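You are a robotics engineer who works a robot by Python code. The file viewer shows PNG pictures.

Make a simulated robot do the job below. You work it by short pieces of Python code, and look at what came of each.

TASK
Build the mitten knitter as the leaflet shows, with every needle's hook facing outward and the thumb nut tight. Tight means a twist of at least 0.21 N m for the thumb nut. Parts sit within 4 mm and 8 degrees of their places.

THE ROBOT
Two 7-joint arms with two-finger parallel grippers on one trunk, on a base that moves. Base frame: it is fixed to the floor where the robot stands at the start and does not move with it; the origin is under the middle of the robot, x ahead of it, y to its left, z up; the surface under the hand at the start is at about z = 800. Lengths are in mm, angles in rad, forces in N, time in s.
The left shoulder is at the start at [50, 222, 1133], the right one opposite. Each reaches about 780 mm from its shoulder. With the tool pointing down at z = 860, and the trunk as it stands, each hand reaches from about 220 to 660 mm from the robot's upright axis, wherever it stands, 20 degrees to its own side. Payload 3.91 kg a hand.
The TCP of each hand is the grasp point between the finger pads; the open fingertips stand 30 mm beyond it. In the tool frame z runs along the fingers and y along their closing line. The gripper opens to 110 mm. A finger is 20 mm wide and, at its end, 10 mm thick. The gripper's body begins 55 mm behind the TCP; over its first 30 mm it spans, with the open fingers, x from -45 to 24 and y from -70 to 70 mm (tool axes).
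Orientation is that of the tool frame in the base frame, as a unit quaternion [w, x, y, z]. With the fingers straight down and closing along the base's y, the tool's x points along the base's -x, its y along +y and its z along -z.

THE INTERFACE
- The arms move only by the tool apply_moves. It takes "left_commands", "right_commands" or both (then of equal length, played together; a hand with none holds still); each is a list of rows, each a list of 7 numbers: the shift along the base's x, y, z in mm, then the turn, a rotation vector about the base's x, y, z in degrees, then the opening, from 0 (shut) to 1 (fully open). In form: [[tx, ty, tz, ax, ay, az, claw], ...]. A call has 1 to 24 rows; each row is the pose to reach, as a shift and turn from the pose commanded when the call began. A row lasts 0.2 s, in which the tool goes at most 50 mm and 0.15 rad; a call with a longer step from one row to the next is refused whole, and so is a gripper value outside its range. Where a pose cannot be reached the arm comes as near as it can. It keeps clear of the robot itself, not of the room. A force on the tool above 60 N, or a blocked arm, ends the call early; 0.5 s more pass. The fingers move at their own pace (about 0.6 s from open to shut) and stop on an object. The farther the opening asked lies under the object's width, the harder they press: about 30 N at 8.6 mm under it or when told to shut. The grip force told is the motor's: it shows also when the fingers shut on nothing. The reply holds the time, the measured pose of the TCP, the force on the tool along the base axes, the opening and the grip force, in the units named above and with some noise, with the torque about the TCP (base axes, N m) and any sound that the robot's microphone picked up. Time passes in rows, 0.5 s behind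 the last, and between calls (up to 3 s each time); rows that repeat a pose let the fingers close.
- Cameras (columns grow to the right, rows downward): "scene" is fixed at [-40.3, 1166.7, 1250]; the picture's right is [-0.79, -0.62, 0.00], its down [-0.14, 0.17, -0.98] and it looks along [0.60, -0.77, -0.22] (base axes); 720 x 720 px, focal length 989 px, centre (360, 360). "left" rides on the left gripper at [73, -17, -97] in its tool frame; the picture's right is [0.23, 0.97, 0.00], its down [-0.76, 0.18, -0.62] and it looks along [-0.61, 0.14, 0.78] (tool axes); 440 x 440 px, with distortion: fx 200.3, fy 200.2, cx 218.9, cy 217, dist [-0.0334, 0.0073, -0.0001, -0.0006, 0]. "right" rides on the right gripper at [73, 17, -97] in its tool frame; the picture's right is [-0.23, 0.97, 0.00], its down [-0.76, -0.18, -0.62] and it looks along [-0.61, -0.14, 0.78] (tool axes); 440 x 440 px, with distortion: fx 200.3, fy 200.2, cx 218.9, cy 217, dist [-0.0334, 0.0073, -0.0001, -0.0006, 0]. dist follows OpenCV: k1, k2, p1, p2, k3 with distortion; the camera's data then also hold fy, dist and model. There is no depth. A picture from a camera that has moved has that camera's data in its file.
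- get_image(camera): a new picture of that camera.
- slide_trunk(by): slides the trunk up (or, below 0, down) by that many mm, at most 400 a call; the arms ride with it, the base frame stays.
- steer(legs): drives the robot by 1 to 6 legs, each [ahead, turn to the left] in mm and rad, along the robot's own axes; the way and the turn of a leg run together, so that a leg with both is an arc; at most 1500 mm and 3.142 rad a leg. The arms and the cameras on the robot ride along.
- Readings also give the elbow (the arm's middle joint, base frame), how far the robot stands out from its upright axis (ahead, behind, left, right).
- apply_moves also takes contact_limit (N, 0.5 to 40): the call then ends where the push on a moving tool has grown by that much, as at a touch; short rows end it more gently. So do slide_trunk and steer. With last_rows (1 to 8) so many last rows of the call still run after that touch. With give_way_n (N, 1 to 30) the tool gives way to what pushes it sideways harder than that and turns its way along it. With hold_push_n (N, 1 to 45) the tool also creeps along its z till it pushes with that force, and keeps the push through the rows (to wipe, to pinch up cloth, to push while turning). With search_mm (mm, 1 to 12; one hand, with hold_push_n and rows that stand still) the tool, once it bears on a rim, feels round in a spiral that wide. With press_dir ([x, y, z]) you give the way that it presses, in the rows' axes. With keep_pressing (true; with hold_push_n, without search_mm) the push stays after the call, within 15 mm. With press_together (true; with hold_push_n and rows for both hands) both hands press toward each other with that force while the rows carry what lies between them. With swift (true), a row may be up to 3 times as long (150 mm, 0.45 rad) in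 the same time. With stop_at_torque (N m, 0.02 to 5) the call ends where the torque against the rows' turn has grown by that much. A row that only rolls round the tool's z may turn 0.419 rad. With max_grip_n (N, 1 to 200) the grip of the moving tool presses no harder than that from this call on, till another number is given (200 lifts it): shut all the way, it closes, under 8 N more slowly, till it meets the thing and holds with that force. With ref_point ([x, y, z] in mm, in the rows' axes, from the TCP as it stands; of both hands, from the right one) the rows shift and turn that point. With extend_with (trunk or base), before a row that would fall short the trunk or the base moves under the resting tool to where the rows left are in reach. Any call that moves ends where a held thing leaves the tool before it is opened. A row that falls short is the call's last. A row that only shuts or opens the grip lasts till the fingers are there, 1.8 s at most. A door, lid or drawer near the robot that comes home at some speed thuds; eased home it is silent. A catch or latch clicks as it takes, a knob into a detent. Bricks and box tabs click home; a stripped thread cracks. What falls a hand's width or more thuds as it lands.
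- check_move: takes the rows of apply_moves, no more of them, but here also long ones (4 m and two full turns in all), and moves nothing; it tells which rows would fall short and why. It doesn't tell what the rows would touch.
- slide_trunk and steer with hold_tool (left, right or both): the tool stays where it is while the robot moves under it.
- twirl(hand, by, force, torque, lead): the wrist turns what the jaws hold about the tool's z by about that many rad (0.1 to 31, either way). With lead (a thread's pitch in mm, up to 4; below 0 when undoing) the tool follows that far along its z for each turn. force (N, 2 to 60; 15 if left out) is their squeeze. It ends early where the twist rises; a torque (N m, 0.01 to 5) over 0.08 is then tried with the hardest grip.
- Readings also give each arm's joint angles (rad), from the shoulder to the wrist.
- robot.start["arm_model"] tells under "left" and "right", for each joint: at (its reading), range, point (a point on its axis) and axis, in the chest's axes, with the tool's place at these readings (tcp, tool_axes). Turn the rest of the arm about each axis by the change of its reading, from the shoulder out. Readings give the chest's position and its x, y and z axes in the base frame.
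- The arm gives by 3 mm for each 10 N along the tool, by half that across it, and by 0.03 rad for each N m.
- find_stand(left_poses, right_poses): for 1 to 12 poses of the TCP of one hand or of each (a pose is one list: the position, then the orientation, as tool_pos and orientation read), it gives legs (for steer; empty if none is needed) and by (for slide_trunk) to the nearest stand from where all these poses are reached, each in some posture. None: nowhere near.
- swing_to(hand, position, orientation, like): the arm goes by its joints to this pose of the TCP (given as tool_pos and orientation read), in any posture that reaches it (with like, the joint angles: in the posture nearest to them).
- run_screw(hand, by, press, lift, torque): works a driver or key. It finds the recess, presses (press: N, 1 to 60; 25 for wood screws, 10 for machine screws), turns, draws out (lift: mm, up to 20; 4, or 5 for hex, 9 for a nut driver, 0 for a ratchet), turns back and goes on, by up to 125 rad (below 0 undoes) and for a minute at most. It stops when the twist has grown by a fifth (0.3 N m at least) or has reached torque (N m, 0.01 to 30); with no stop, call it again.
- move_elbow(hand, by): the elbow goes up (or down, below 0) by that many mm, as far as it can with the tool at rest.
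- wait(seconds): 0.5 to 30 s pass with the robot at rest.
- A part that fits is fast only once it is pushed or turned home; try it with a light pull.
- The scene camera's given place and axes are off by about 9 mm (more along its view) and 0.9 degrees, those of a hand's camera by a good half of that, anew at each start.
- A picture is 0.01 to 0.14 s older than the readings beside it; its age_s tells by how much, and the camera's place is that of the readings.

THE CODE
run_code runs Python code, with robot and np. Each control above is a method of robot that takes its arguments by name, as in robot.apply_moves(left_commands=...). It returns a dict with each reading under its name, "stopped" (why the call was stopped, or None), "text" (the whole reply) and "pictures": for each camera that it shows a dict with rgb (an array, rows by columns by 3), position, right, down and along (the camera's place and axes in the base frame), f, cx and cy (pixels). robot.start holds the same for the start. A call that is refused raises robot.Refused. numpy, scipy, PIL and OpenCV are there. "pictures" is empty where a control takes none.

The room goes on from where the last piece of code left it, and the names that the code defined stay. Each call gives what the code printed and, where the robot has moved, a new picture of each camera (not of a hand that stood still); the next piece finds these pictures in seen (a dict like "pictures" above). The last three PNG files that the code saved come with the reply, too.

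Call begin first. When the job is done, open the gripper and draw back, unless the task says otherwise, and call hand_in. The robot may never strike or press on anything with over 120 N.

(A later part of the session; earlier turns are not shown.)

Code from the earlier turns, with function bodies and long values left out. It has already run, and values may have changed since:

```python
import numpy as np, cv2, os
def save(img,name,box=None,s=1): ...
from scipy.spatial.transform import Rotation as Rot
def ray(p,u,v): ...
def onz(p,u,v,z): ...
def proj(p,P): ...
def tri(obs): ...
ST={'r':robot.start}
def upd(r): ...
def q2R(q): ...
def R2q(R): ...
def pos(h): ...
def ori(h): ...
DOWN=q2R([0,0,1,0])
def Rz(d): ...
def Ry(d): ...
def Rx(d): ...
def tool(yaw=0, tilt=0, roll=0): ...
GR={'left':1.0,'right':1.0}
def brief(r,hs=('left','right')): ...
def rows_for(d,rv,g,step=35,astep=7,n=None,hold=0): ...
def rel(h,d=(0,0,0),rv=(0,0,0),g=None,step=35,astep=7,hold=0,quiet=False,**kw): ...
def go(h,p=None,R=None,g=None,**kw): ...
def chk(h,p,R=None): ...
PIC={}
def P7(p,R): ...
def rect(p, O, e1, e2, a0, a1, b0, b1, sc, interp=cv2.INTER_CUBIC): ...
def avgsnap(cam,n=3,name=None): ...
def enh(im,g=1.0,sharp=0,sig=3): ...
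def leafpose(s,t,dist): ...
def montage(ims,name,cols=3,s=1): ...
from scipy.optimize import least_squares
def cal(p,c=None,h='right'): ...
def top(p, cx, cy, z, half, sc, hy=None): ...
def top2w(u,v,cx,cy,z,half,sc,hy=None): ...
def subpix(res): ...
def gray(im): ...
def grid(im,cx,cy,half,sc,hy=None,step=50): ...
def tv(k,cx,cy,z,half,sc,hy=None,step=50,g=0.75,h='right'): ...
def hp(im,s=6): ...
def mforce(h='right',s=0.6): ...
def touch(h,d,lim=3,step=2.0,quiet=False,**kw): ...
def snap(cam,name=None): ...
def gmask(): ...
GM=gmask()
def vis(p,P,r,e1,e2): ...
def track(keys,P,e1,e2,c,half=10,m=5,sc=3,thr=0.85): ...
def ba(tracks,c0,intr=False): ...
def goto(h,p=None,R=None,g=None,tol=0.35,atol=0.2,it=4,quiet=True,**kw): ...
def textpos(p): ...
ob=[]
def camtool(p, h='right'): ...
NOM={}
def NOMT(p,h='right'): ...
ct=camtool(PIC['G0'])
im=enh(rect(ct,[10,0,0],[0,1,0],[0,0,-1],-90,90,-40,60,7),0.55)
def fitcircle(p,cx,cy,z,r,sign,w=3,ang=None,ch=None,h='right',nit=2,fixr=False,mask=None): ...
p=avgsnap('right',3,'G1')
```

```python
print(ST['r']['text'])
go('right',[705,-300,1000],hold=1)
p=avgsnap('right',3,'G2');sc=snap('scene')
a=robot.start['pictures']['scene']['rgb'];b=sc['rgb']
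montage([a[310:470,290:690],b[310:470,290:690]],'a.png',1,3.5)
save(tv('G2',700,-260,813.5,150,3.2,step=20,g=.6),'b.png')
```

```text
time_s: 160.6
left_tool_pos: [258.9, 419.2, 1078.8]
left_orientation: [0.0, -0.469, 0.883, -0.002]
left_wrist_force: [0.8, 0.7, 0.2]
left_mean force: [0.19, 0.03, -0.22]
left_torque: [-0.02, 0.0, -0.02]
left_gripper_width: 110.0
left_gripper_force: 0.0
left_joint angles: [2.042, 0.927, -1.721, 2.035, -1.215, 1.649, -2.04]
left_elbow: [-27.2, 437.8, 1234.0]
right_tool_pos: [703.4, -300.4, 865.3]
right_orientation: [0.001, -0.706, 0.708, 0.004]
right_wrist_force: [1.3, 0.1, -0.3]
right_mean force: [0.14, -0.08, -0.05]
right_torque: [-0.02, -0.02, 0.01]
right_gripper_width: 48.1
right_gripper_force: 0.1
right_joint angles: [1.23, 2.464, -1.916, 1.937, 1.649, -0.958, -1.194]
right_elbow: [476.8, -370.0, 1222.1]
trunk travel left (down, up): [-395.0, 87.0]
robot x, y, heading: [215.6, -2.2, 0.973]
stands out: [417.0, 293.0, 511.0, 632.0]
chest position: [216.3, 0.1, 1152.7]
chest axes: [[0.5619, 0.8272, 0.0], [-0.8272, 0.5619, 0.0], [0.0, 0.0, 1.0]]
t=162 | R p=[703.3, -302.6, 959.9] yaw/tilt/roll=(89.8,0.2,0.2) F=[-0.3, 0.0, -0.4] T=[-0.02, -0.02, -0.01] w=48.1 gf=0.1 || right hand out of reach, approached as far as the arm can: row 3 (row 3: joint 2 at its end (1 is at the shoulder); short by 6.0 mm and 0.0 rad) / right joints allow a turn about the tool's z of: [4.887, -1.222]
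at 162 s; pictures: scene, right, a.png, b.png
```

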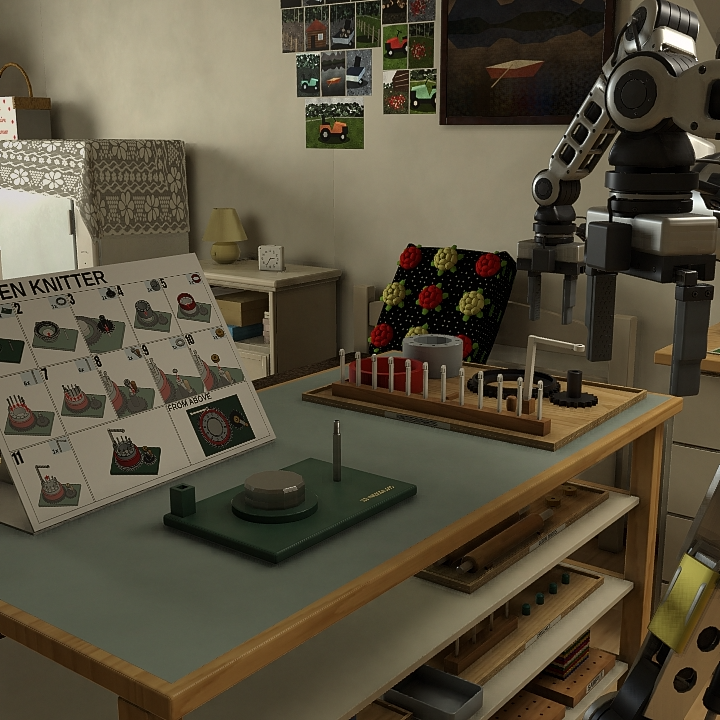

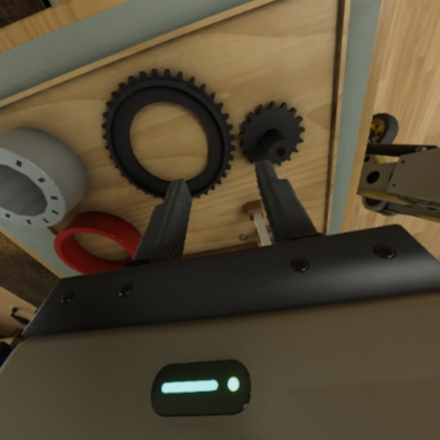

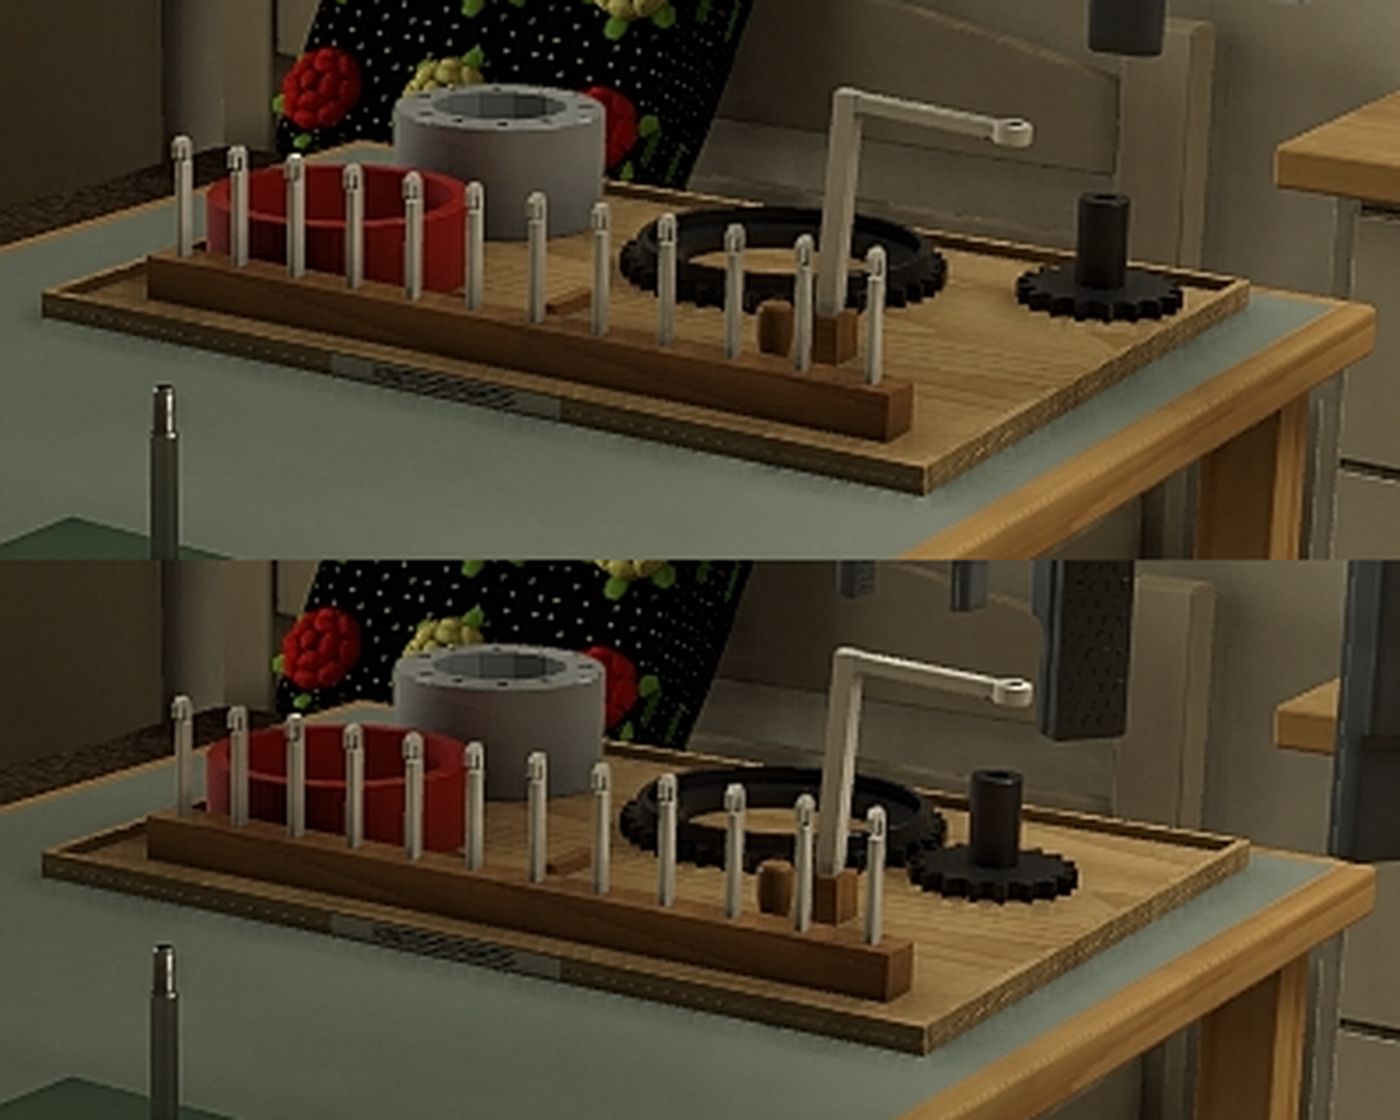

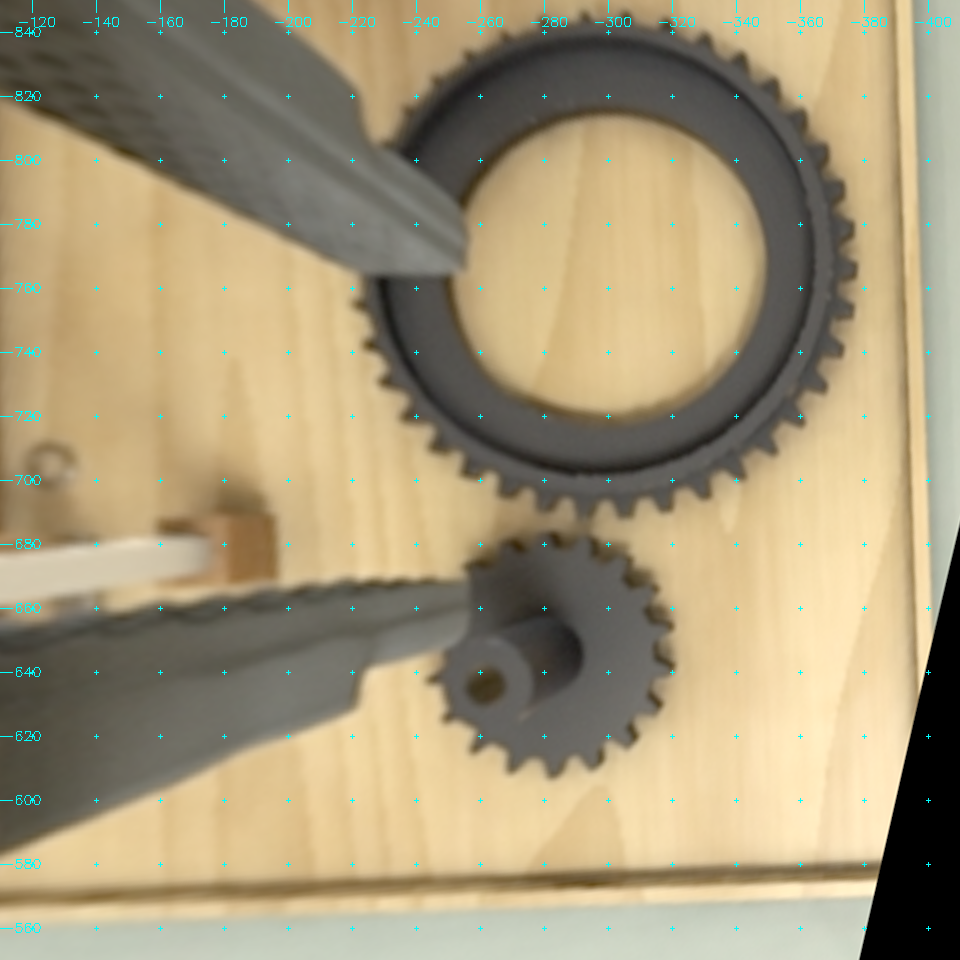

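```python
print(chk('right',[833,-299,960],tool(10,0)))
go('right',[820,-299,965],tool(10,0))
go('right',[833,-299,960],tool(-90,0))
print(ST['r']['right_joint angles'],ST['r']['right_elbow'])
goto('right',[833,-299,875],tool(-90,0),quiet=False)
upd(robot.wait(seconds=1));p=avgsnap('right',3,'G3');print(NOMT(p)[1],pos('right'),ST['r']['right_joint angles'],ST['r']['right_elbow'])
save(tv('G3',785,-300,813.5,90,6,step=10,g=.5),'a.png')
```

```text
every row is in reach
t=165 | R p=[823.5, -297.4, 964.0] yaw/tilt/roll=(10.0,-0.0,-0.2) F=[-0.1, 0.0, -0.3] T=[-0.01, 0.0, 0.03] w=48.1 gf=0.0 || right joints allow a turn about the tool's z of: [3.491, -2.967]
t=168 | R p=[832.2, -298.4, 961.2] yaw/tilt/roll=(-89.9,0.2,-0.1) F=[0.8, 0.5, 0.8] T=[0.04, 0.01, -0.02] w=48.1 gf=0.1 || right joints allow a turn about the tool's z of: [1.745, -4.712]
[0.394, 2.253, -1.424, 1.499, 2.475, -0.916, 1.524] [595.2, -273.2, 1314.7]
t=172 | R p=[834.0, -299.2, 874.2] yaw/tilt/roll=(-90.2,-0.0,0.0) F=[0.5, -0.2, -0.3] T=[0.01, 0.02, 0.03] w=48.1 gf=0.0 || right joints allow a turn about the tool's z of: [1.745, -4.712]
[ 834.94 -298.57  873.67] [ 834.  -299.2  874.3] [0.426, 2.054, -1.545, 1.436, 2.452, -0.749, 1.532] [626.0, -278.0, 1265.4]
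at 173 s; pictures: scene, right, a.png
```

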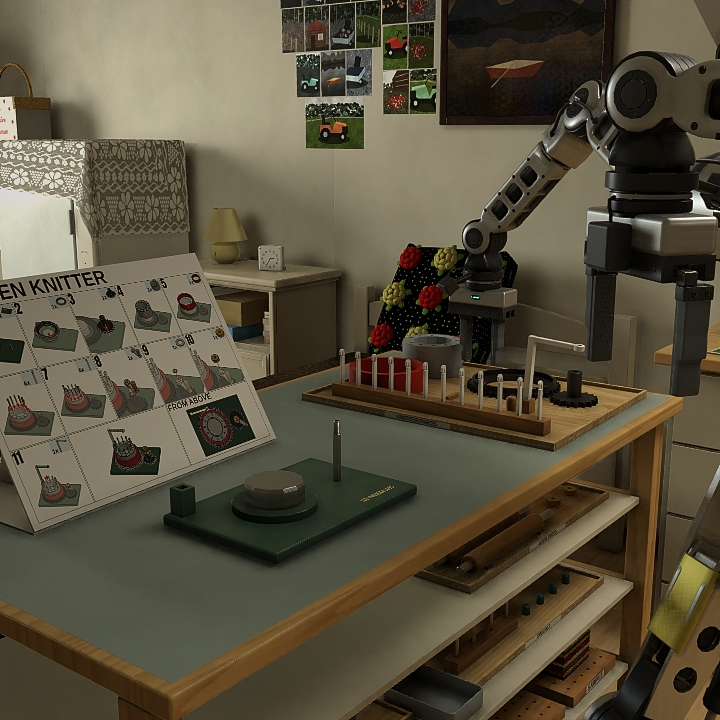

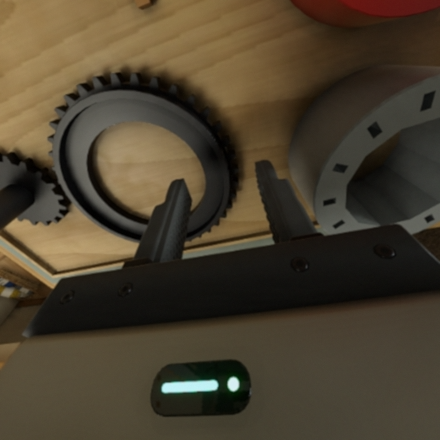

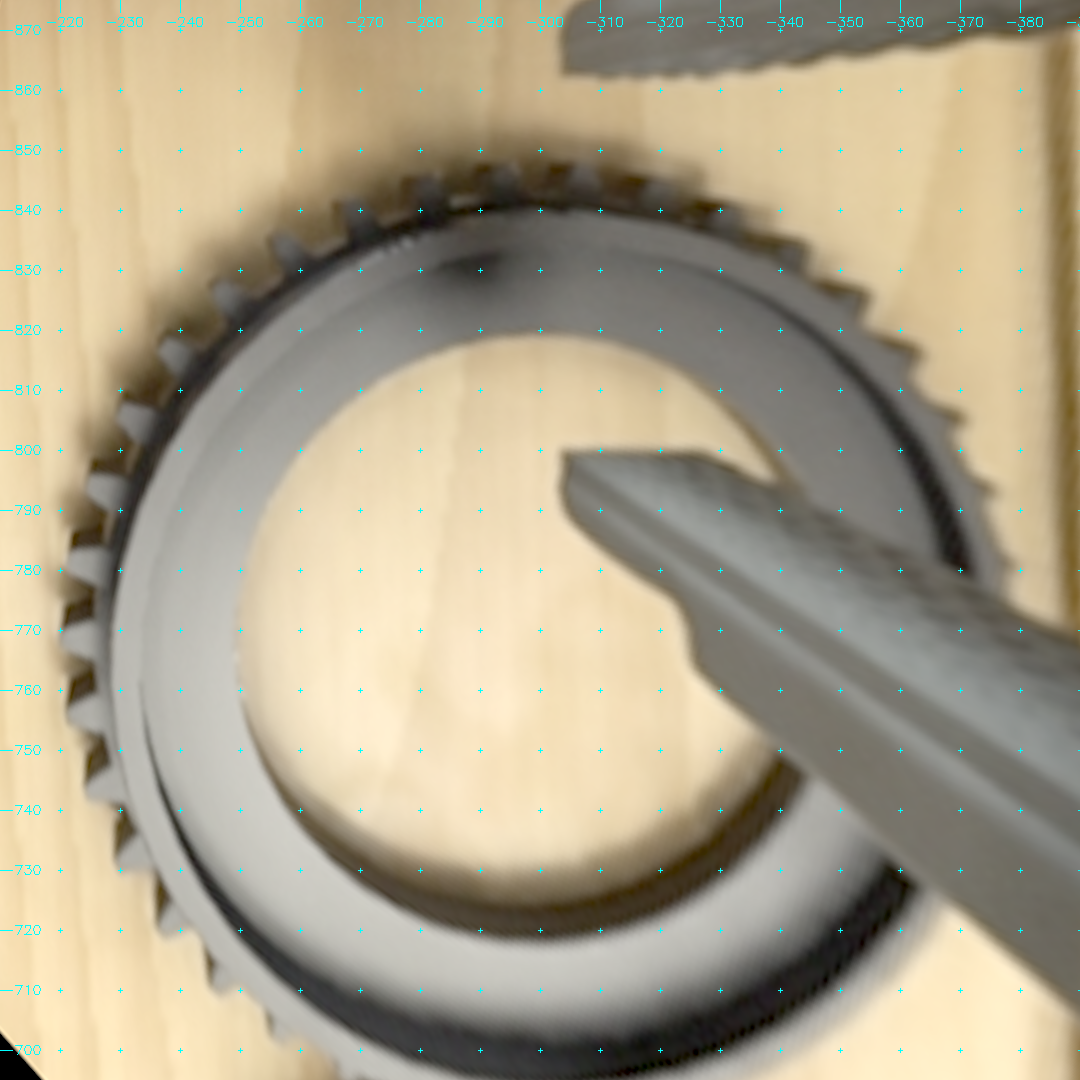

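```python
for k,p in PIC.items():
    if 'tR' in p and k[0]!='L':
        Rt,t=NOMT(p);print(k,p['tp'],'dpos',t-p['tp'],'drot',(Rot.from_matrix(Rt)*p['tR'].inv()).as_rotvec(degrees=True))
```

```text
R2 [ 681.5 -226.1 1060.9] dpos [-0.21 -0.33 -1.19] drot [ 0.02 -0.05  0.05]
lf1 [892.9 240.2 954.3] dpos [-0.88  1.32  1.36] drot [-0.06 -0.06 -0.2 ]
lfa [ 963.3  285.4 1061.2] dpos [ 1.5  -0.82 -0.63] drot [0.04 0.03 0.1 ]
lfb [ 956.5  421.  1058.7] dpos [ 0.89  0.62 -0.57] drot [-0.11  0.03  0.07]
lfc [917.8 412.8 988.5] dpos [-1.08 -0.55  2.  ] drot [ 0.08 -0.03 -0.04]
lfd [883.8 431.8 947.6] dpos [-0.71 -0.69 -0.72] drot [ 0.02  0.04 -0.07]
B0 [717.4 339.3 958.5] dpos [-0.28  0.3   0.08] drot [-0.12  0.02  0.02]
B1 [699.7 330.5 929.8] dpos [-0.86  0.8  -1.66] drot [0.04 0.17 0.12]
B2 [719.3 311.3 928. ] dpos [ 0.82 -1.14  0.24] drot [-0.1  0.1 -0. ]
B3 [702.2 318.5 930.8] dpos [ 0.01  0.82 -0.49] drot [-0.01  0.01  0.04]
B4 [688.4 341.6 931.4] dpos [ 1.43  0.96 -0.79] drot [-0.1  -0.04  0.05]
B5 [699.5 330.1 939.2] dpos [ 0.61  0.3  -0.14] drot [ 0.12 -0.16 -0.07]
B6 [669.8 298.9 928. ] dpos [ 0.79  1.67 -0.37] drot [ 0.02 -0.18  0.02]
B7 [719.7 330.1 930.7] dpos [ 1.48 -0.73  0.18] drot [ 0.08 -0.02 -0.03]
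C0 [641.7 268.1 924.4] dpos [-0.8  -0.6  -0.56] drot [ 0.03 -0.09  0.07]
C1 [638.8 281.2 926. ] dpos [1.1  0.89 0.08] drot [-0.09 -0.04  0.02]
C3 [630.8 249.7 924.3] dpos [-0.7   0.92  0.22] drot [ 0.02 -0.09 -0.1 ]
C4 [630.3 260.8 926. ] dpos [-0.31  0.01 -1.09] drot [-0.   -0.06 -0.01]
C5 [617.6 221.3 929.8] dpos [ 0.54  0.99 -0.76] drot [-0.01  0.08 -0.1 ]
C6 [600.9 198.4 900.2] dpos [ 1.48  2.02 -0.75] drot [0.06 0.11 0.06]
C7 [599.5 201.8 918.9] dpos [ 0.84 -1.3   1.03] drot [ 0.06 -0.14 -0.05]
C8 [ 620.   258.4 1002.8] dpos [ 1.26  0.32 -0.62] drot [ 0.03  0.11 -0.08]
C9 [622.3 259.6 998.6] dpos [-0.55 -1.04  1.  ] drot [ 0.01  0.12 -0.1 ]
C10 [601.3 249.9 899.3] dpos [0.66 0.33 0.09] drot [-0.01  0.07  0.07]
C11 [597.1 249.9 900.3] dpos [0.83 0.19 0.82] drot [ 0.15 -0.06  0.07]
T0 [ 680.3 -147.4 1027.5] dpos [ 0.79 -0.83 -0.33] drot [-0.    0.03 -0.06]
T1 [ 720.6 -289.8 1009.7] dpos [ 0.02  0.51 -0.2 ] drot [-0.05  0.15  0.04]
T2 [ 819.3 -201.2 1005.9] dpos [0.87 0.28 1.13] drot [-0.02 -0.15  0.09]
T3 [ 880.  -200.  1003.9] dpos [ 0.82 -0.61  0.36] drot [-0.09 -0.05 -0.  ]
T4 [ 799.7 -200.5 1010.1] dpos [0.58 1.24 0.59] drot [ 0.    0.06 -0.08]
T5 [ 761.8 -198.9 1021.2] dpos [-0.86  1.68  0.55] drot [0.12 0.01 0.02]
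T6 [ 699.7 -199.3 1018.9] dpos [ 1.18 -0.13 -0.02] drot [-0.07  0.06  0.05]
G0 [ 788.2 -298.8  905.6] dpos [ 1.78 -1.16 -1.  ] drot [ 0.   -0.03  0.05]
G1 [ 703.4 -300.4  865.3] dpos [ 1.87  1.7  -0.04] drot [-0.07 -0.03 -0.03]
G2 [ 703.3 -302.6  959.9] dpos [0.54 0.89 0.05] drot [-0.03 -0.11  0.06]
G3 [ 834.  -299.2  874.3] dpos [ 0.94  0.63 -0.63] drot [-0.08 -0.19  0.05]
at 173 s; pictures: none, as the robot has not moved
```

```python
pref=PIC['G3'];qref=cal(pref)
def patch(p,m=0):
    q=dict(qref);q['rgb']=p['rgb']
    return np.asarray(top(q,815,-262,813.5,22+m,5,28+m),np.float32).mean(2)
tm=patch(pref)
def shift():
    x,y,mx=subpix(cv2.matchTemplate(patch(snap('right'),5),tm,cv2.TM_CCOEFF_NORMED))
    return np.array([y/5-5,x/5-5])   # true motion of the hand in x,y
p00=pos('right')
for d in [[10,0,0],[-10,0,0],[0,10,0],[0,-10,0],[0,0,10],[0,0,-10]]:
    rel('right',d,quiet=True);rel('right',-np.array(d),quiet=True)
    print(d,'img',shift(),'read',pos('right')-p00,'cam',NOMT(snap('right'))[1]-p00)
for d in [[.4,0,0]]*5+[[-.4,0,0]]*5+[[0,.4,0]]*4+[[0,-.4,0]]*4:
    rel('right',d,quiet=True)
    print(d,'img',shift(),'read',pos('right')-p00,'cam',NOMT(snap('right'))[1]-p00)
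```

```text
[10, 0, 0] img [0.29 0.08] read [-1.3  0.2 -1.9] cam [ 0.53 -0.19 -2.07]
[-10, 0, 0] img [-0.18 -2.17] read [-0.7 -2.8 -0.6] cam [ 0.39 -1.5  -0.58]
[0, 10, 0] img [ 0.26 -1.76] read [ 0.7 -1.3  0.5] cam [ 0.81 -1.01 -0.57]
[0, -10, 0] img [ 0.71 -0.27] read [ 0.7  0.8 -1.2] cam [0.29 0.6  0.01]
[0, 0, 10] img [1.33 0.15] read [ 1.1  1.2 -0.1] cam [ 2.35  0.89 -0.39]
[0, 0, -10] img [1.18 0.81] read [ 1.1  0.1 -1.8] cam [ 1.23  0.6  -1.84]
[0.4, 0, 0] img [1.56 0.18] read [ 1.8  0.7 -1.2] cam [ 1.63  0.52 -1.73]
[0.4, 0, 0] img [1.69 0.26] read [ 2.   0.7 -1.1] cam [ 1.67  0.43 -1.65]
[0.4, 0, 0] img [1.74 0.15] read [ 2.   0.7 -1.1] cam [ 1.78  0.44 -1.65]
[0.4, 0, 0] img [1.71 0.12] read [ 2.   0.7 -1.2] cam [ 1.67  0.44 -1.65]
[0.4, 0, 0] img [2.68 0.06] read [ 2.1  1.2 -0.8] cam [ 4.3  -0.07 -0.9 ]
[-0.4, 0, 0] img [ 2.38 -0.06] read [ 2.   1.2 -0.8] cam [ 4.21 -0.06 -0.9 ]
[-0.4, 0, 0] img [1.99 0.99] read [ 0.6  0.9 -1.5] cam [ 1.91  1.65 -2.03]
[-0.4, 0, 0] img [1.25 1.5 ] read [ 0.4  3.1 -1.6] cam [ 0.78  0.96 -1.8 ]
[-0.4, 0, 0] img [0.82 0.18] read [-1.1  0.6 -1.2] cam [ 1.58  0.87 -0.67]
[-0.4, 0, 0] img [0.88 0.24] read [-1.1  0.6 -1.1] cam [ 1.67  0.88 -0.57]
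[0, 0.4, 0] img [0.93 0.13] read [-1.   0.6 -1. ] cam [ 1.78  0.89 -0.58]
[0, 0.4, 0] img [1.04 0.09] read [-1.   0.6 -1. ] cam [ 1.67  0.88 -0.57]
[0, 0.4, 0] img [1.14 1.56] read [ 1.   1.8 -0.6] cam [ 1.82  2.08 -0.63]
[0, 0.4, 0] img [0.59 2.41] read [-0.4  2.7 -0.9] cam [ 0.18  1.71 -0.92]
[0, -0.4, 0] img [-0.23  1.72] read [-1.6  3.1 -1.2] cam [ 0.07  3.32 -0.39]
[0, -0.4, 0] img [0.33 0.93] read [-0.1  1.8 -0.8] cam [ 0.13  1.27 -1.67]
[0, -0.4, 0] img [-0.33  0.28] read [ 0.3  1.3 -0.5] cam [-0.1   0.13 -1.65]
[0, -0.4, 0] img [-0.41  0.37] read [ 0.3  1.4 -0.5] cam [-0.1   0.15 -1.57]
at 187 s; pictures: scene
```

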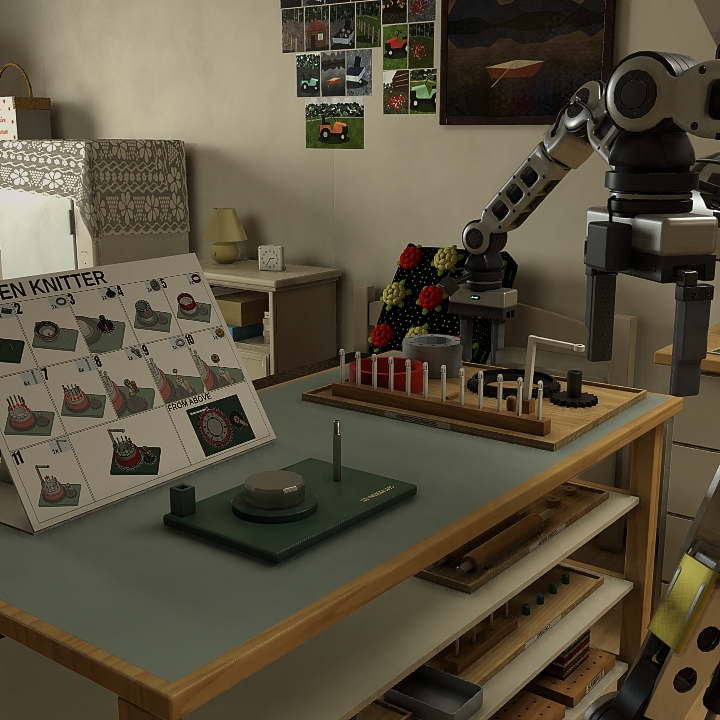

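```python
CMD={h:[pos(h),ori(h)] for h in('left','right')}
CMD['right'][0]=np.array([834.0,-298.8,873.5]);CMD['right'][1]=tool(-90.1,0)
def resync(h): CMD[h]=[pos(h),ori(h)]
def brief(r,hs=('right',)):
    s='t=%.0f'%r['time_s']
    for h in hs:
        e=(q2R(r[h+'_orientation'])*DOWN.inv()).as_euler('ZYX',degrees=True)
        s+=' | %s p=%s ypr=(%.1f,%.1f,%.1f) F=%s T=%s w=%.1f gf=%.1f'%(h[0].upper(),r[h+'_tool_pos'],e[0],-e[1],e[2],r.get(h+'_mean force',r[h+'_wrist_force']),r[h+'_torque'],r[h+'_gripper_width'],r[h+'_gripper_force'])
    known=('time_s','left_','right_','trunk travel','robot x','stands out','chest','right joints allow','left joints allow')
    ex=[l for l in r['text'].split('\n') if l and not l.startswith(known)]
    if r.get('stopped') and not any(str(r['stopped']) in l for l in ex): ex.append('STOPPED '+str(r['stopped']))
    if ex: s+=' || '+' / '.join(ex)
    print(s)
def odd(r):
    known=('time_s','left_','right_','trunk travel','robot x','stands out','chest','right joints allow','left joints allow')
    return bool(r['stopped']) or any(l and not l.startswith(known) for l in r['text'].split('\n'))
def rel(h,d=(0,0,0),rv=(0,0,0),g=None,step=30,astep=7,hold=0,quiet=False,**kw):
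    if g is not None: GR[h]=g
    d=np.array(d,float);rv=np.array(rv,float)
    n=max(1,int(np.ceil(max(np.linalg.norm(d)/step,np.linalg.norm(rv)/astep))))
    k=int(np.ceil(n/(24-hold)))
    special=any(a in kw for a in('hold_push_n','give_way_n','search_mm'))
    for i in range(k):
        r=upd(robot.apply_moves(**{h+'_commands':rows_for(d/k,rv/k,GR[h],n=int(np.ceil(n/k)),hold=hold if i==k-1 else 0)},**kw))
        old=CMD[h]
        if r['stopped'] and 'lies on the row' in r['stopped'] and np.linalg.norm(rv)<1e-6:
            u=d/np.linalg.norm(d);CMD[h]=[old[0]+u*((pos(h)-old[0])@u),old[1]];break
        if r['stopped'] or 'out of reach' in r['text']: resync(h);break
        if special: CMD[h]=[pos(h),Rot.from_rotvec(rv/k,degrees=True)*old[1]];continue
        Rr=Rot.from_rotvec(rv/k,degrees=True);dp=d/k
        if 'ref_point' in kw: rp=np.array(kw['ref_point']);dp=dp+rp-Rr.apply(rp)
        CMD[h]=[old[0]+dp,Rr*old[1]]
    if not quiet or odd(r): brief(r,(h,))
    return r
def go(h,p=None,R=None,g=None,**kw):
    d=np.zeros(3) if p is None else np.array(p,float)-CMD[h][0]
    rv=np.zeros(3) if R is None else (R*CMD[h][1].inv()).as_rotvec(degrees=True)
    if np.linalg.norm(rv)<1e-4: rv=np.zeros(3)
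    return rel(h,d,rv,g,**kw)
def yawof(R): return (R*DOWN.inv()).as_euler('ZYX',degrees=True)[0]
def grip(h,w,**kw): return rel(h,g=w/110,hold=2,**kw)
go('right',[833.5,-299.5,858],tool(-90,0),g=44/110)
r=go('right',[833.5,-299.5,839],step=3,contact_limit=5)
if not r['stopped']:
    grip('right',0)
    rel('right',[0,0,15],step=4,hold=3)
p=avgsnap('right',2,'G4')
```

```text
t=188 | R p=[831.9, -299.5, 857.6] ypr=(-90.0,-0.0,0.0) F=[-0.2, -0.1, 0.2] T=[-0.01, -0.03, 0.0] w=44.5 gf=0.0
t=189 | R p=[835.2, -298.5, 839.0] ypr=(-90.0,0.1,-0.1) F=[-0.1, -0.1, -0.9] T=[0.01, 0.02, 0.01] w=44.5 gf=0.1
t=190 | R p=[835.0, -298.5, 839.1] ypr=(-90.0,-0.0,-0.2) F=[0.27, -0.07, -0.07] T=[-0.13, 0.11, -0.01] w=26.9 gf=29.4
t=192 | R p=[834.7, -299.1, 852.6] ypr=(-90.0,-0.0,0.0) F=[0.2, -0.08, -1.45] T=[0.02, -0.11, -0.01] w=26.6 gf=30.3
at 192 s; pictures: scene, right
```

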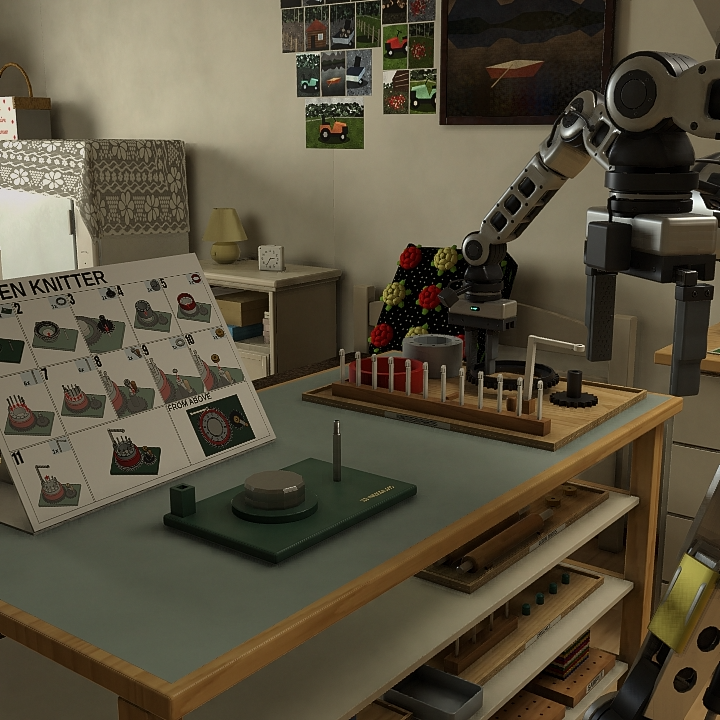

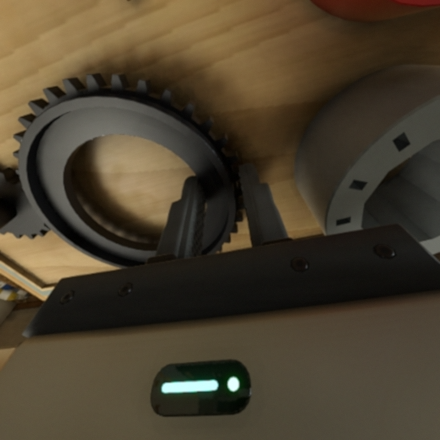

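```python
go('right',[833.5,-299.5,990],step=20,hold=2)
p=avgsnap('right',3,'G5');sc=snap('scene')
def tvt(p,cx,cy,z,half,sc,step=10,g=.6,hy=None,h='right'):
    # view in 'hand' frame: X=-tool x (forward, away from camera), Y=tool y, Z=-tool z
    return grid(enh(top(camhand(p,h),cx,cy,z,half,sc,hy),g),cx,cy,half,sc,hy,step)
def camhand(p,h='right'):
    o=camtool(p,h);D=np.array([-1,1,-1.])
    for k in('position','right','down','along'):o[k]=o[k]*D
    return o
save(tvt(p,0,-55,-25,90,6),'a.png')
u,v=proj(sc,[769,-300,960])[0];save(enh(sc['rgb'],.6),'b.png',(int(u)-80,int(v)-60,int(u)+70,int(v)+40),7)
```

```text
t=194 | R p=[834.1, -300.5, 988.3] ypr=(-90.0,-0.0,0.0) F=[-0.05, -0.14, -1.67] T=[-0.05, -0.11, 0.0] w=26.6 gf=30.2
at 194 s; pictures: scene, right, a.png, b.png
```

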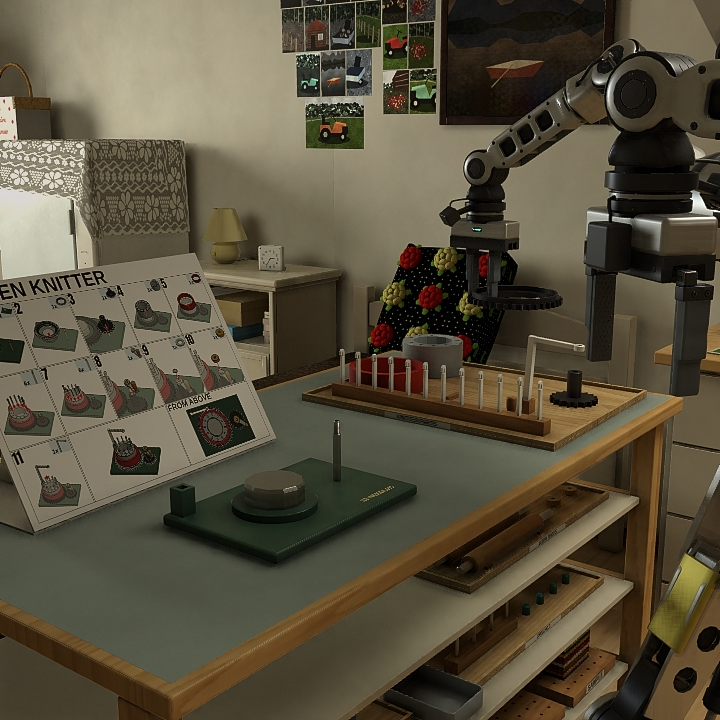

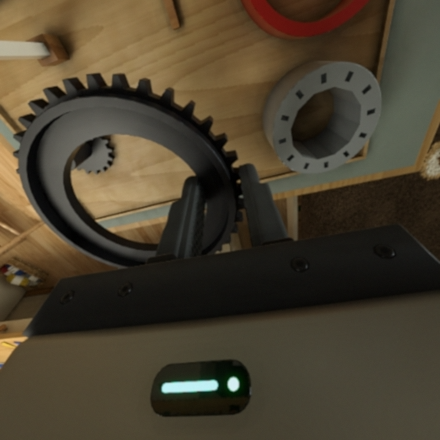

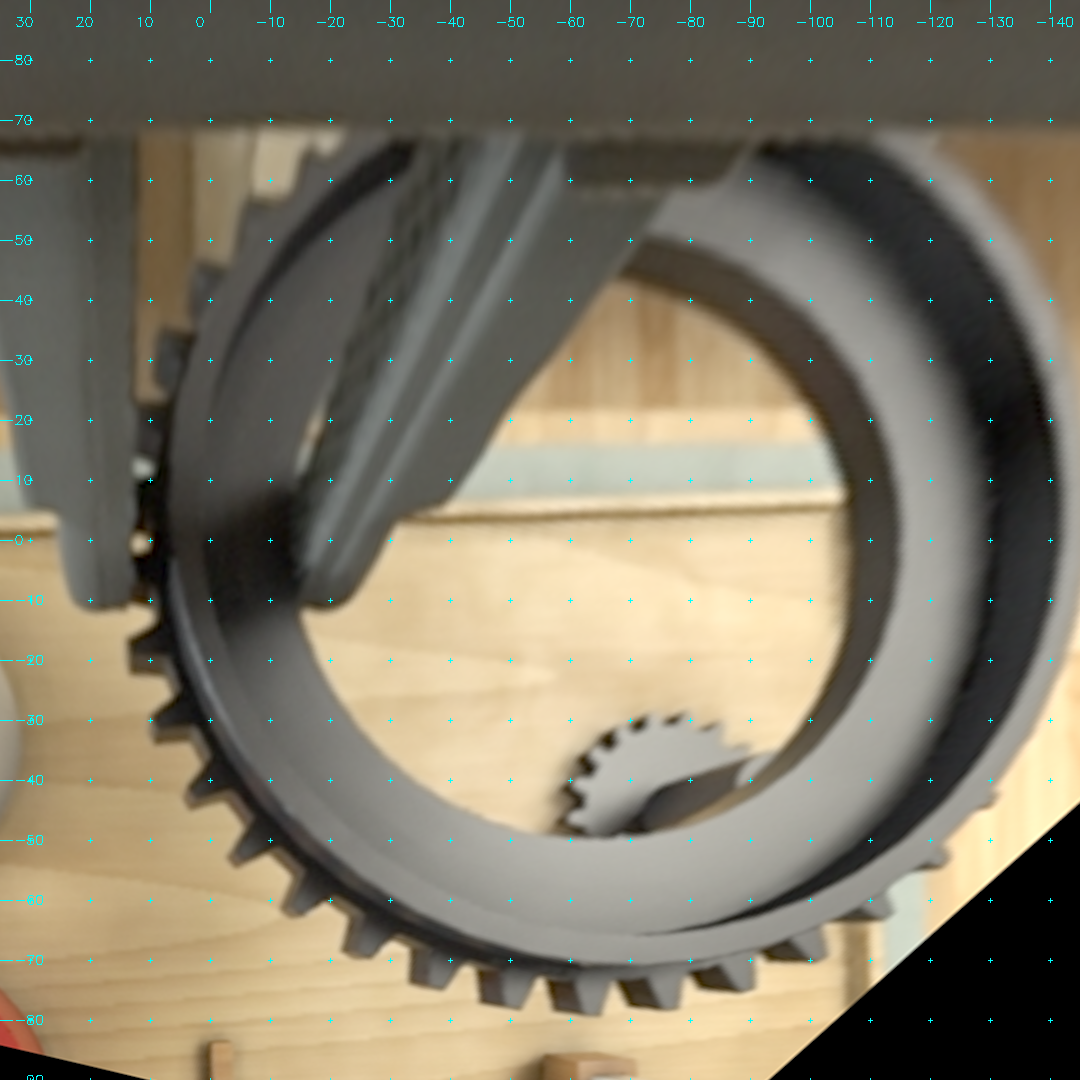

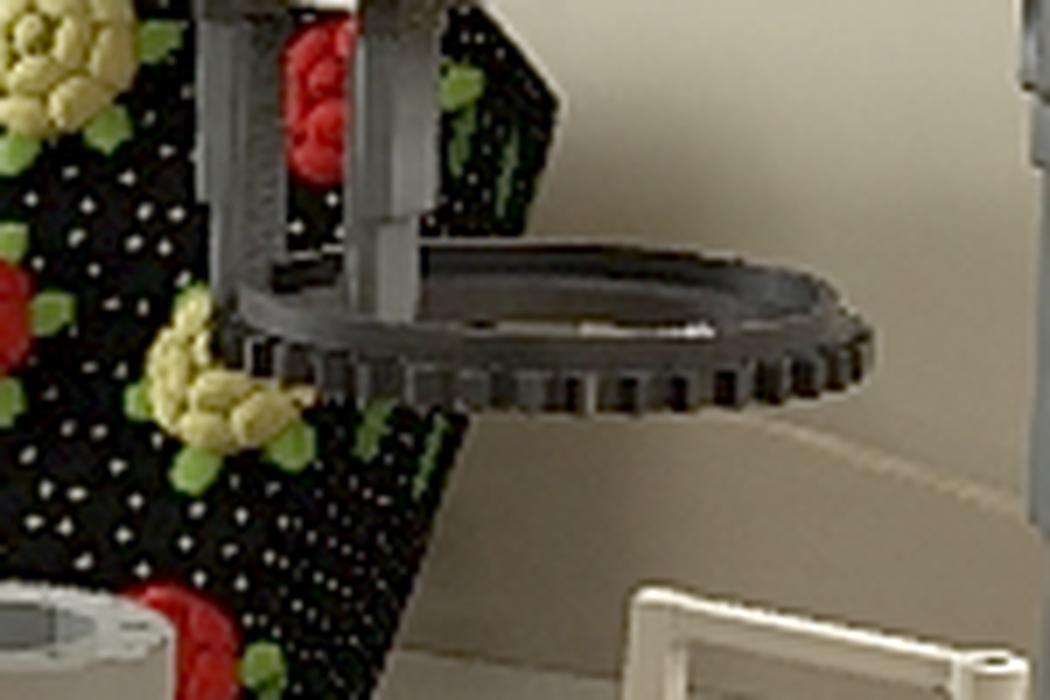

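```python
HUB=np.array([701.3,380.3]);SHAFT=np.array([701.25,266.0])
off=np.array([0.7,-64.3,0])
go('right',[720,-100,1000],tool(0,0),step=20,astep=5)
Y=95.2;Pt=np.r_[HUB,0]-Rz(Y).apply(off);print(Pt)
go('right',[Pt[0],Pt[1],980],tool(Y,0),step=20,astep=5)
go('right',[Pt[0],Pt[1],890],step=15,hold=2)
print(ST['r']['right_joint angles'],ST['r']['right_elbow'])
p=avgsnap('right',3,'G6')
montage([tvt(p,0,-55,-25,80,4.5),tvt(p,0,-55,824-pos('right')[2],80,4.5)],'a.png',2)
```

```text
t=198 | R p=[720.1, -99.7, 1001.2] ypr=(0.2,0.1,-0.0) F=[-0.1, 0.1, -1.0] T=[0.08, -0.03, -0.03] w=26.6 gf=30.0
[637.33 373.78   0.  ]
t=203 | R p=[648.5, 308.2, 980.9] ypr=(82.3,0.1,-0.1) F=[-0.4, 0.7, -1.2] T=[0.01, 0.09, 0.0] w=26.9 gf=29.6 || right hand out of reach, approached as far as the arm can: row 10 (row 10: joint 1, 2 at its end (1 is at the shoulder); short by 11.0 mm and 0.035 rad)
t=204 | R p=[649.7, 309.2, 979.9] ypr=(82.1,0.2,-0.1) F=[1.1, 0.1, -1.4] T=[-0.01, 0.11, -0.02] w=26.9 gf=30.3 || right hand out of reach, approached as far as the arm can: row 1 (row 1: joint 1, 2 at its end (1 is at the shoulder); short by 12.0 mm and 0.0 rad)
[-1.155, 2.564, 1.002, 1.532, 1.946, -1.267, 0.339] [688.3, 31.8, 1246.9]
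at 204 s; pictures: scene, right, a.png
```

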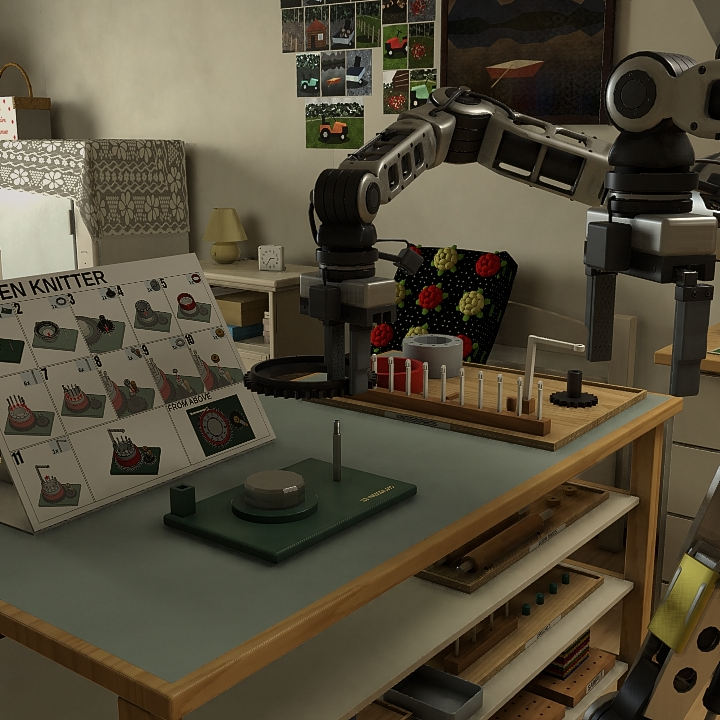

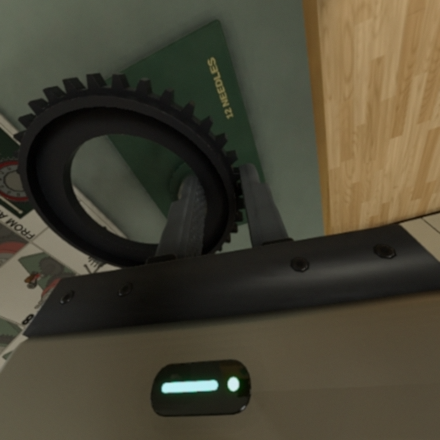

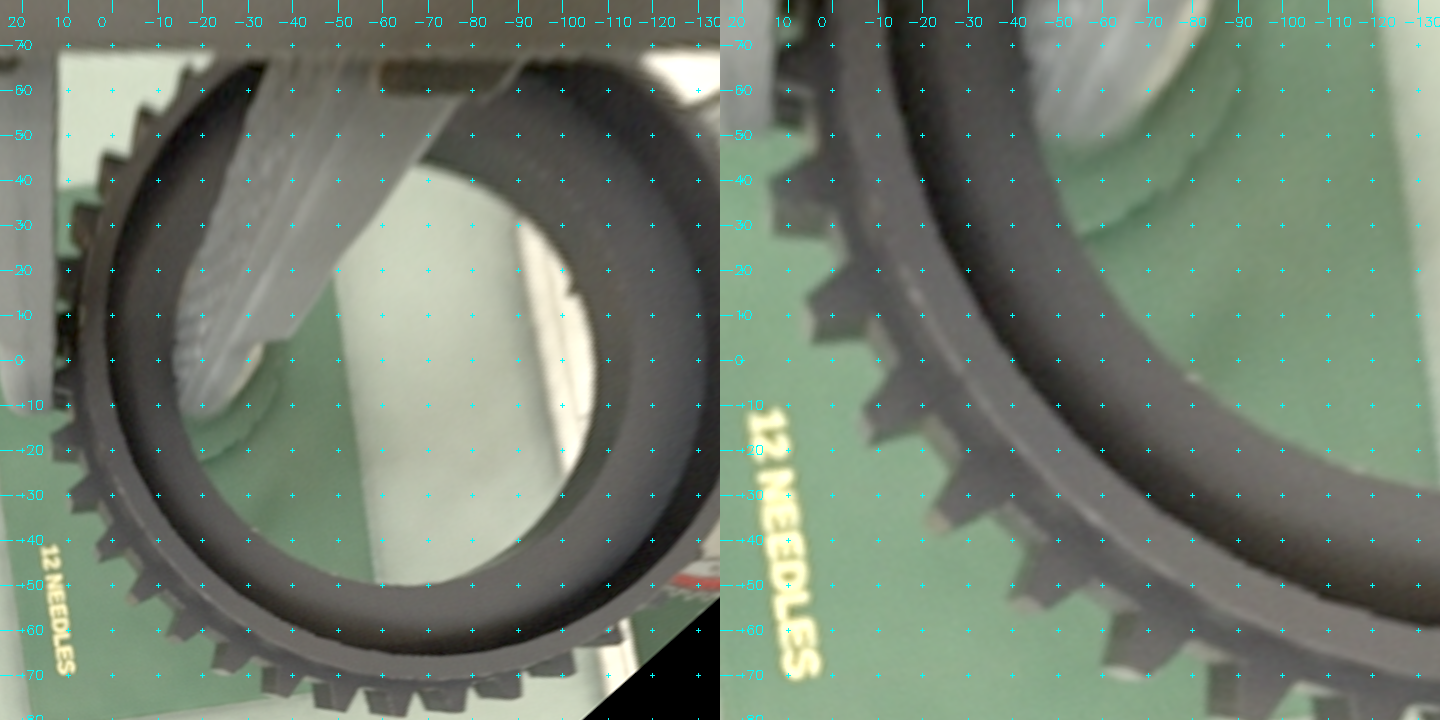

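```python
class Halt(Exception): pass
_rel=rel
def rel(h,*a,**kw):
    r=_rel(h,*a,**kw)
    if 'out of reach' in r['text']: raise Halt('out of reach')
    if r['stopped'] and not any(k in kw for k in('contact_limit','stop_at_torque','search_mm')): raise Halt(r['stopped'])
    return r
def J(h='right'): print('q',ST['r'][h+'_joint angles'],'elbow',ST['r'][h+'_elbow'],'chest',ST['r']['chest position'])
print(chk('right',[790,-60,1000],tool(0,0)))
go('right',[790,-60,1000],tool(0,0),step=20,astep=5);J()
r=upd(robot.move_elbow(hand='right',by=float(ST['r']['chest position'][2]-ST['r']['right_elbow'][2])));brief(r);J()
```

```text
every row is in reach
t=208 | R p=[787.7, -61.3, 998.5] ypr=(0.3,0.2,0.2) F=[0.8, 0.3, -2.0] T=[0.1, 0.01, -0.01] w=26.9 gf=29.9
q [-0.714, 1.215, 1.063, 1.955, 1.428, -1.953, 1.042] elbow [633.9, -283.8, 1082.9] chest [217.3, -0.5, 1154.3]
t=209 | R p=[788.7, -60.1, 998.8] ypr=(0.5,0.2,0.2) F=[-0.2, 0.0, -1.2] T=[0.11, 0.01, 0.0] w=26.9 gf=30.3 || right hand out of reach, approached as far as the arm can: row 1
q [-1.098, 1.264, 1.332, 1.957, 1.518, -1.813, 1.056] elbow [632.5, -296.8, 1120.5] chest [217.4, 0.0, 1155.8]
at 209 s; pictures: scene, right
```

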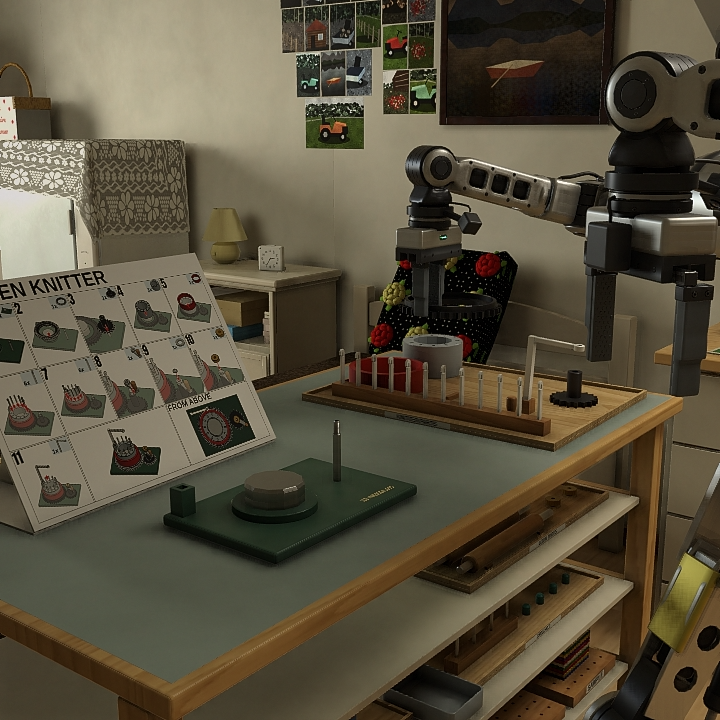

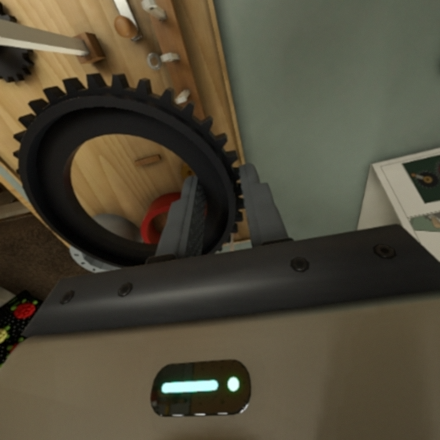

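```python
resync('right')
AM=robot.start['arm_model']
def chestT():
    r=ST['r'];return np.array(r['chest axes']).T,np.array(r['chest position'])
def fk(h,q,C=None):
    m=AM[h];Rm=np.eye(3);t=np.zeros(3);pts=[]
    for i in range(7):
        a=np.array(m['axis'][i]);a=a/np.linalg.norm(a);p=np.array(m['point'][i])
        pts.append(Rm@p+t)
        Ri=Rot.from_rotvec(a*(q[i]-m['at'][i])).as_matrix()
        t=Rm@(p-Ri@p)+t;Rm=Rm@Ri
    Cm,Cp=C or chestT()
    return Cm@(Rm@np.array(m['tcp'])+t)+Cp,Rot.from_matrix(Cm@Rm@np.array(m['tool_axes']).T),np.array(pts)@Cm.T+Cp
def ik(h,p,R,q0,elz=None,C=None):
    rg=np.array(AM[h]['range'])
    def f(q):
        a,b,pts=fk(h,q,C)
        return np.r_[a-p,200*(b*R.inv()).as_rotvec(),0.5*(q-q0),0 if elz is None else 0.2*(pts[3,2]-elz)]
    s=least_squares(f,np.clip(q0,rg[:,0]+.01,rg[:,1]-.01),bounds=(rg[:,0],rg[:,1]))
    return s.x,np.linalg.norm(s.fun[:6])
q=np.array(ST['r']['right_joint angles']);a,b,pts=fk('right',q);print(a,pos('right'),pts[3],pts[1])
for P in ([790,-60,1000],[820,0,1000],[820,60,1000],[780,100,1000]):
  for elz in (1100,1150):
    q1,e=ik('right',np.array(P,float),tool(0,0),np.array([1.5,1.0,-1.5,1.7,1.5,-1.6,1.0]),elz)
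    path=[fk('right',q+(q1-q)*t) for t in np.linspace(0,1,9)]
    print(P,elz,q1,round(e,1),'minz',round(min(x[0][2] for x in path)),'max tilt',round(max(np.degrees(np.arccos(-x[1].apply([0,0,1])[2])) for x in path)),path[4][0])
```

```text
[788.53 -61.45 999.29] [788.7 -60.1 998.8] [ 634.4  -296.94 1119.01] [ 429.3   -83.49 1155.75]
[790, -60, 1000] 1100 [ 2.28  1.89 -1.98  1.94  1.47 -1.9   1.06] 0.0 minz 995 max tilt 13 [ 792.95   18.6  1047.05]
[790, -60, 1000] 1150 [ 1.67  1.85 -1.53  1.94  1.59 -1.71  1.07] 0.0 minz 991 max tilt 8 [ 778.35   34.12 1018.75]
[820, 0, 1000] 1100 [ 2.79  1.71 -2.57  1.78  1.49 -1.81  1.12] 2.4 minz 985 max tilt 7 [ 795.39   45.26 1022.45]
[820, 0, 1000] 1150 [ 2.03  1.63 -1.89  1.77  1.57 -1.71  1.12] 0.0 minz 981 max tilt 6 [781.99  52.76 996.27]
[820, 60, 1000] 1100 [ 0.67  1.3  -0.37  1.69  1.39 -1.9   1.2 ] 0.0 minz 973 max tilt 6 [797.05   3.95 973.  ]
[820, 60, 1000] 1150 [ 1.35  1.44 -1.22  1.69  1.56 -1.71  1.22] 0.0 minz 969 max tilt 8 [780.37  48.51 970.6 ]
[780, 100, 1000] 1100 [ 0.86  1.25 -0.59  1.79  1.42 -1.9   1.39] 0.0 minz 966 max tilt 8 [776.32  23.09 966.07]
[780, 100, 1000] 1150 [ 1.44  1.36 -1.3   1.79  1.57 -1.71  1.4 ] 0.0 minz 964 max tilt 10 [759.75  63.09 965.22]
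at 209 s; pictures: none, as the robot has not moved
```

```python
q1,e=ik('right',np.array([820,70,1010.]),tool(0,0),np.array([0.8,1.3,-.5,1.7,1.4,-1.8,1.2]),1120);print(q1,e)
r=upd(robot.swing_to(hand='right',position=[820,70,1010],orientation=R2q(tool(0,0)),like=list(map(float,q1))));brief(r);J()
CMD['right']=[np.array([820,70,1010.]),tool(0,0)]
p=snap('right');print(np.abs(p['rgb'][85:130,60:180].astype(float)-PIC['G6']['rgb'][85:130,60:180]).mean())
save(tvt(p,0,-55,-25,90,5),'a.png')
```

```text
[ 0.93  1.34 -0.66  1.67  1.46 -1.86  1.23] 0.0008630123812874394
t=214 | R p=[821.3, 70.3, 1009.7] ypr=(-0.1,0.0,-0.1) F=[0.5, -0.3, -0.9] T=[0.07, 0.05, -0.02] w=26.9 gf=30.4
q [0.892, 1.325, -0.611, 1.667, 1.44, -1.881, 1.222] elbow [708.5, -181.6, 1112.1] chest [217.1, 0.4, 1155.1]
7.486214001458368
at 214 s; pictures: scene, right, a.png
```

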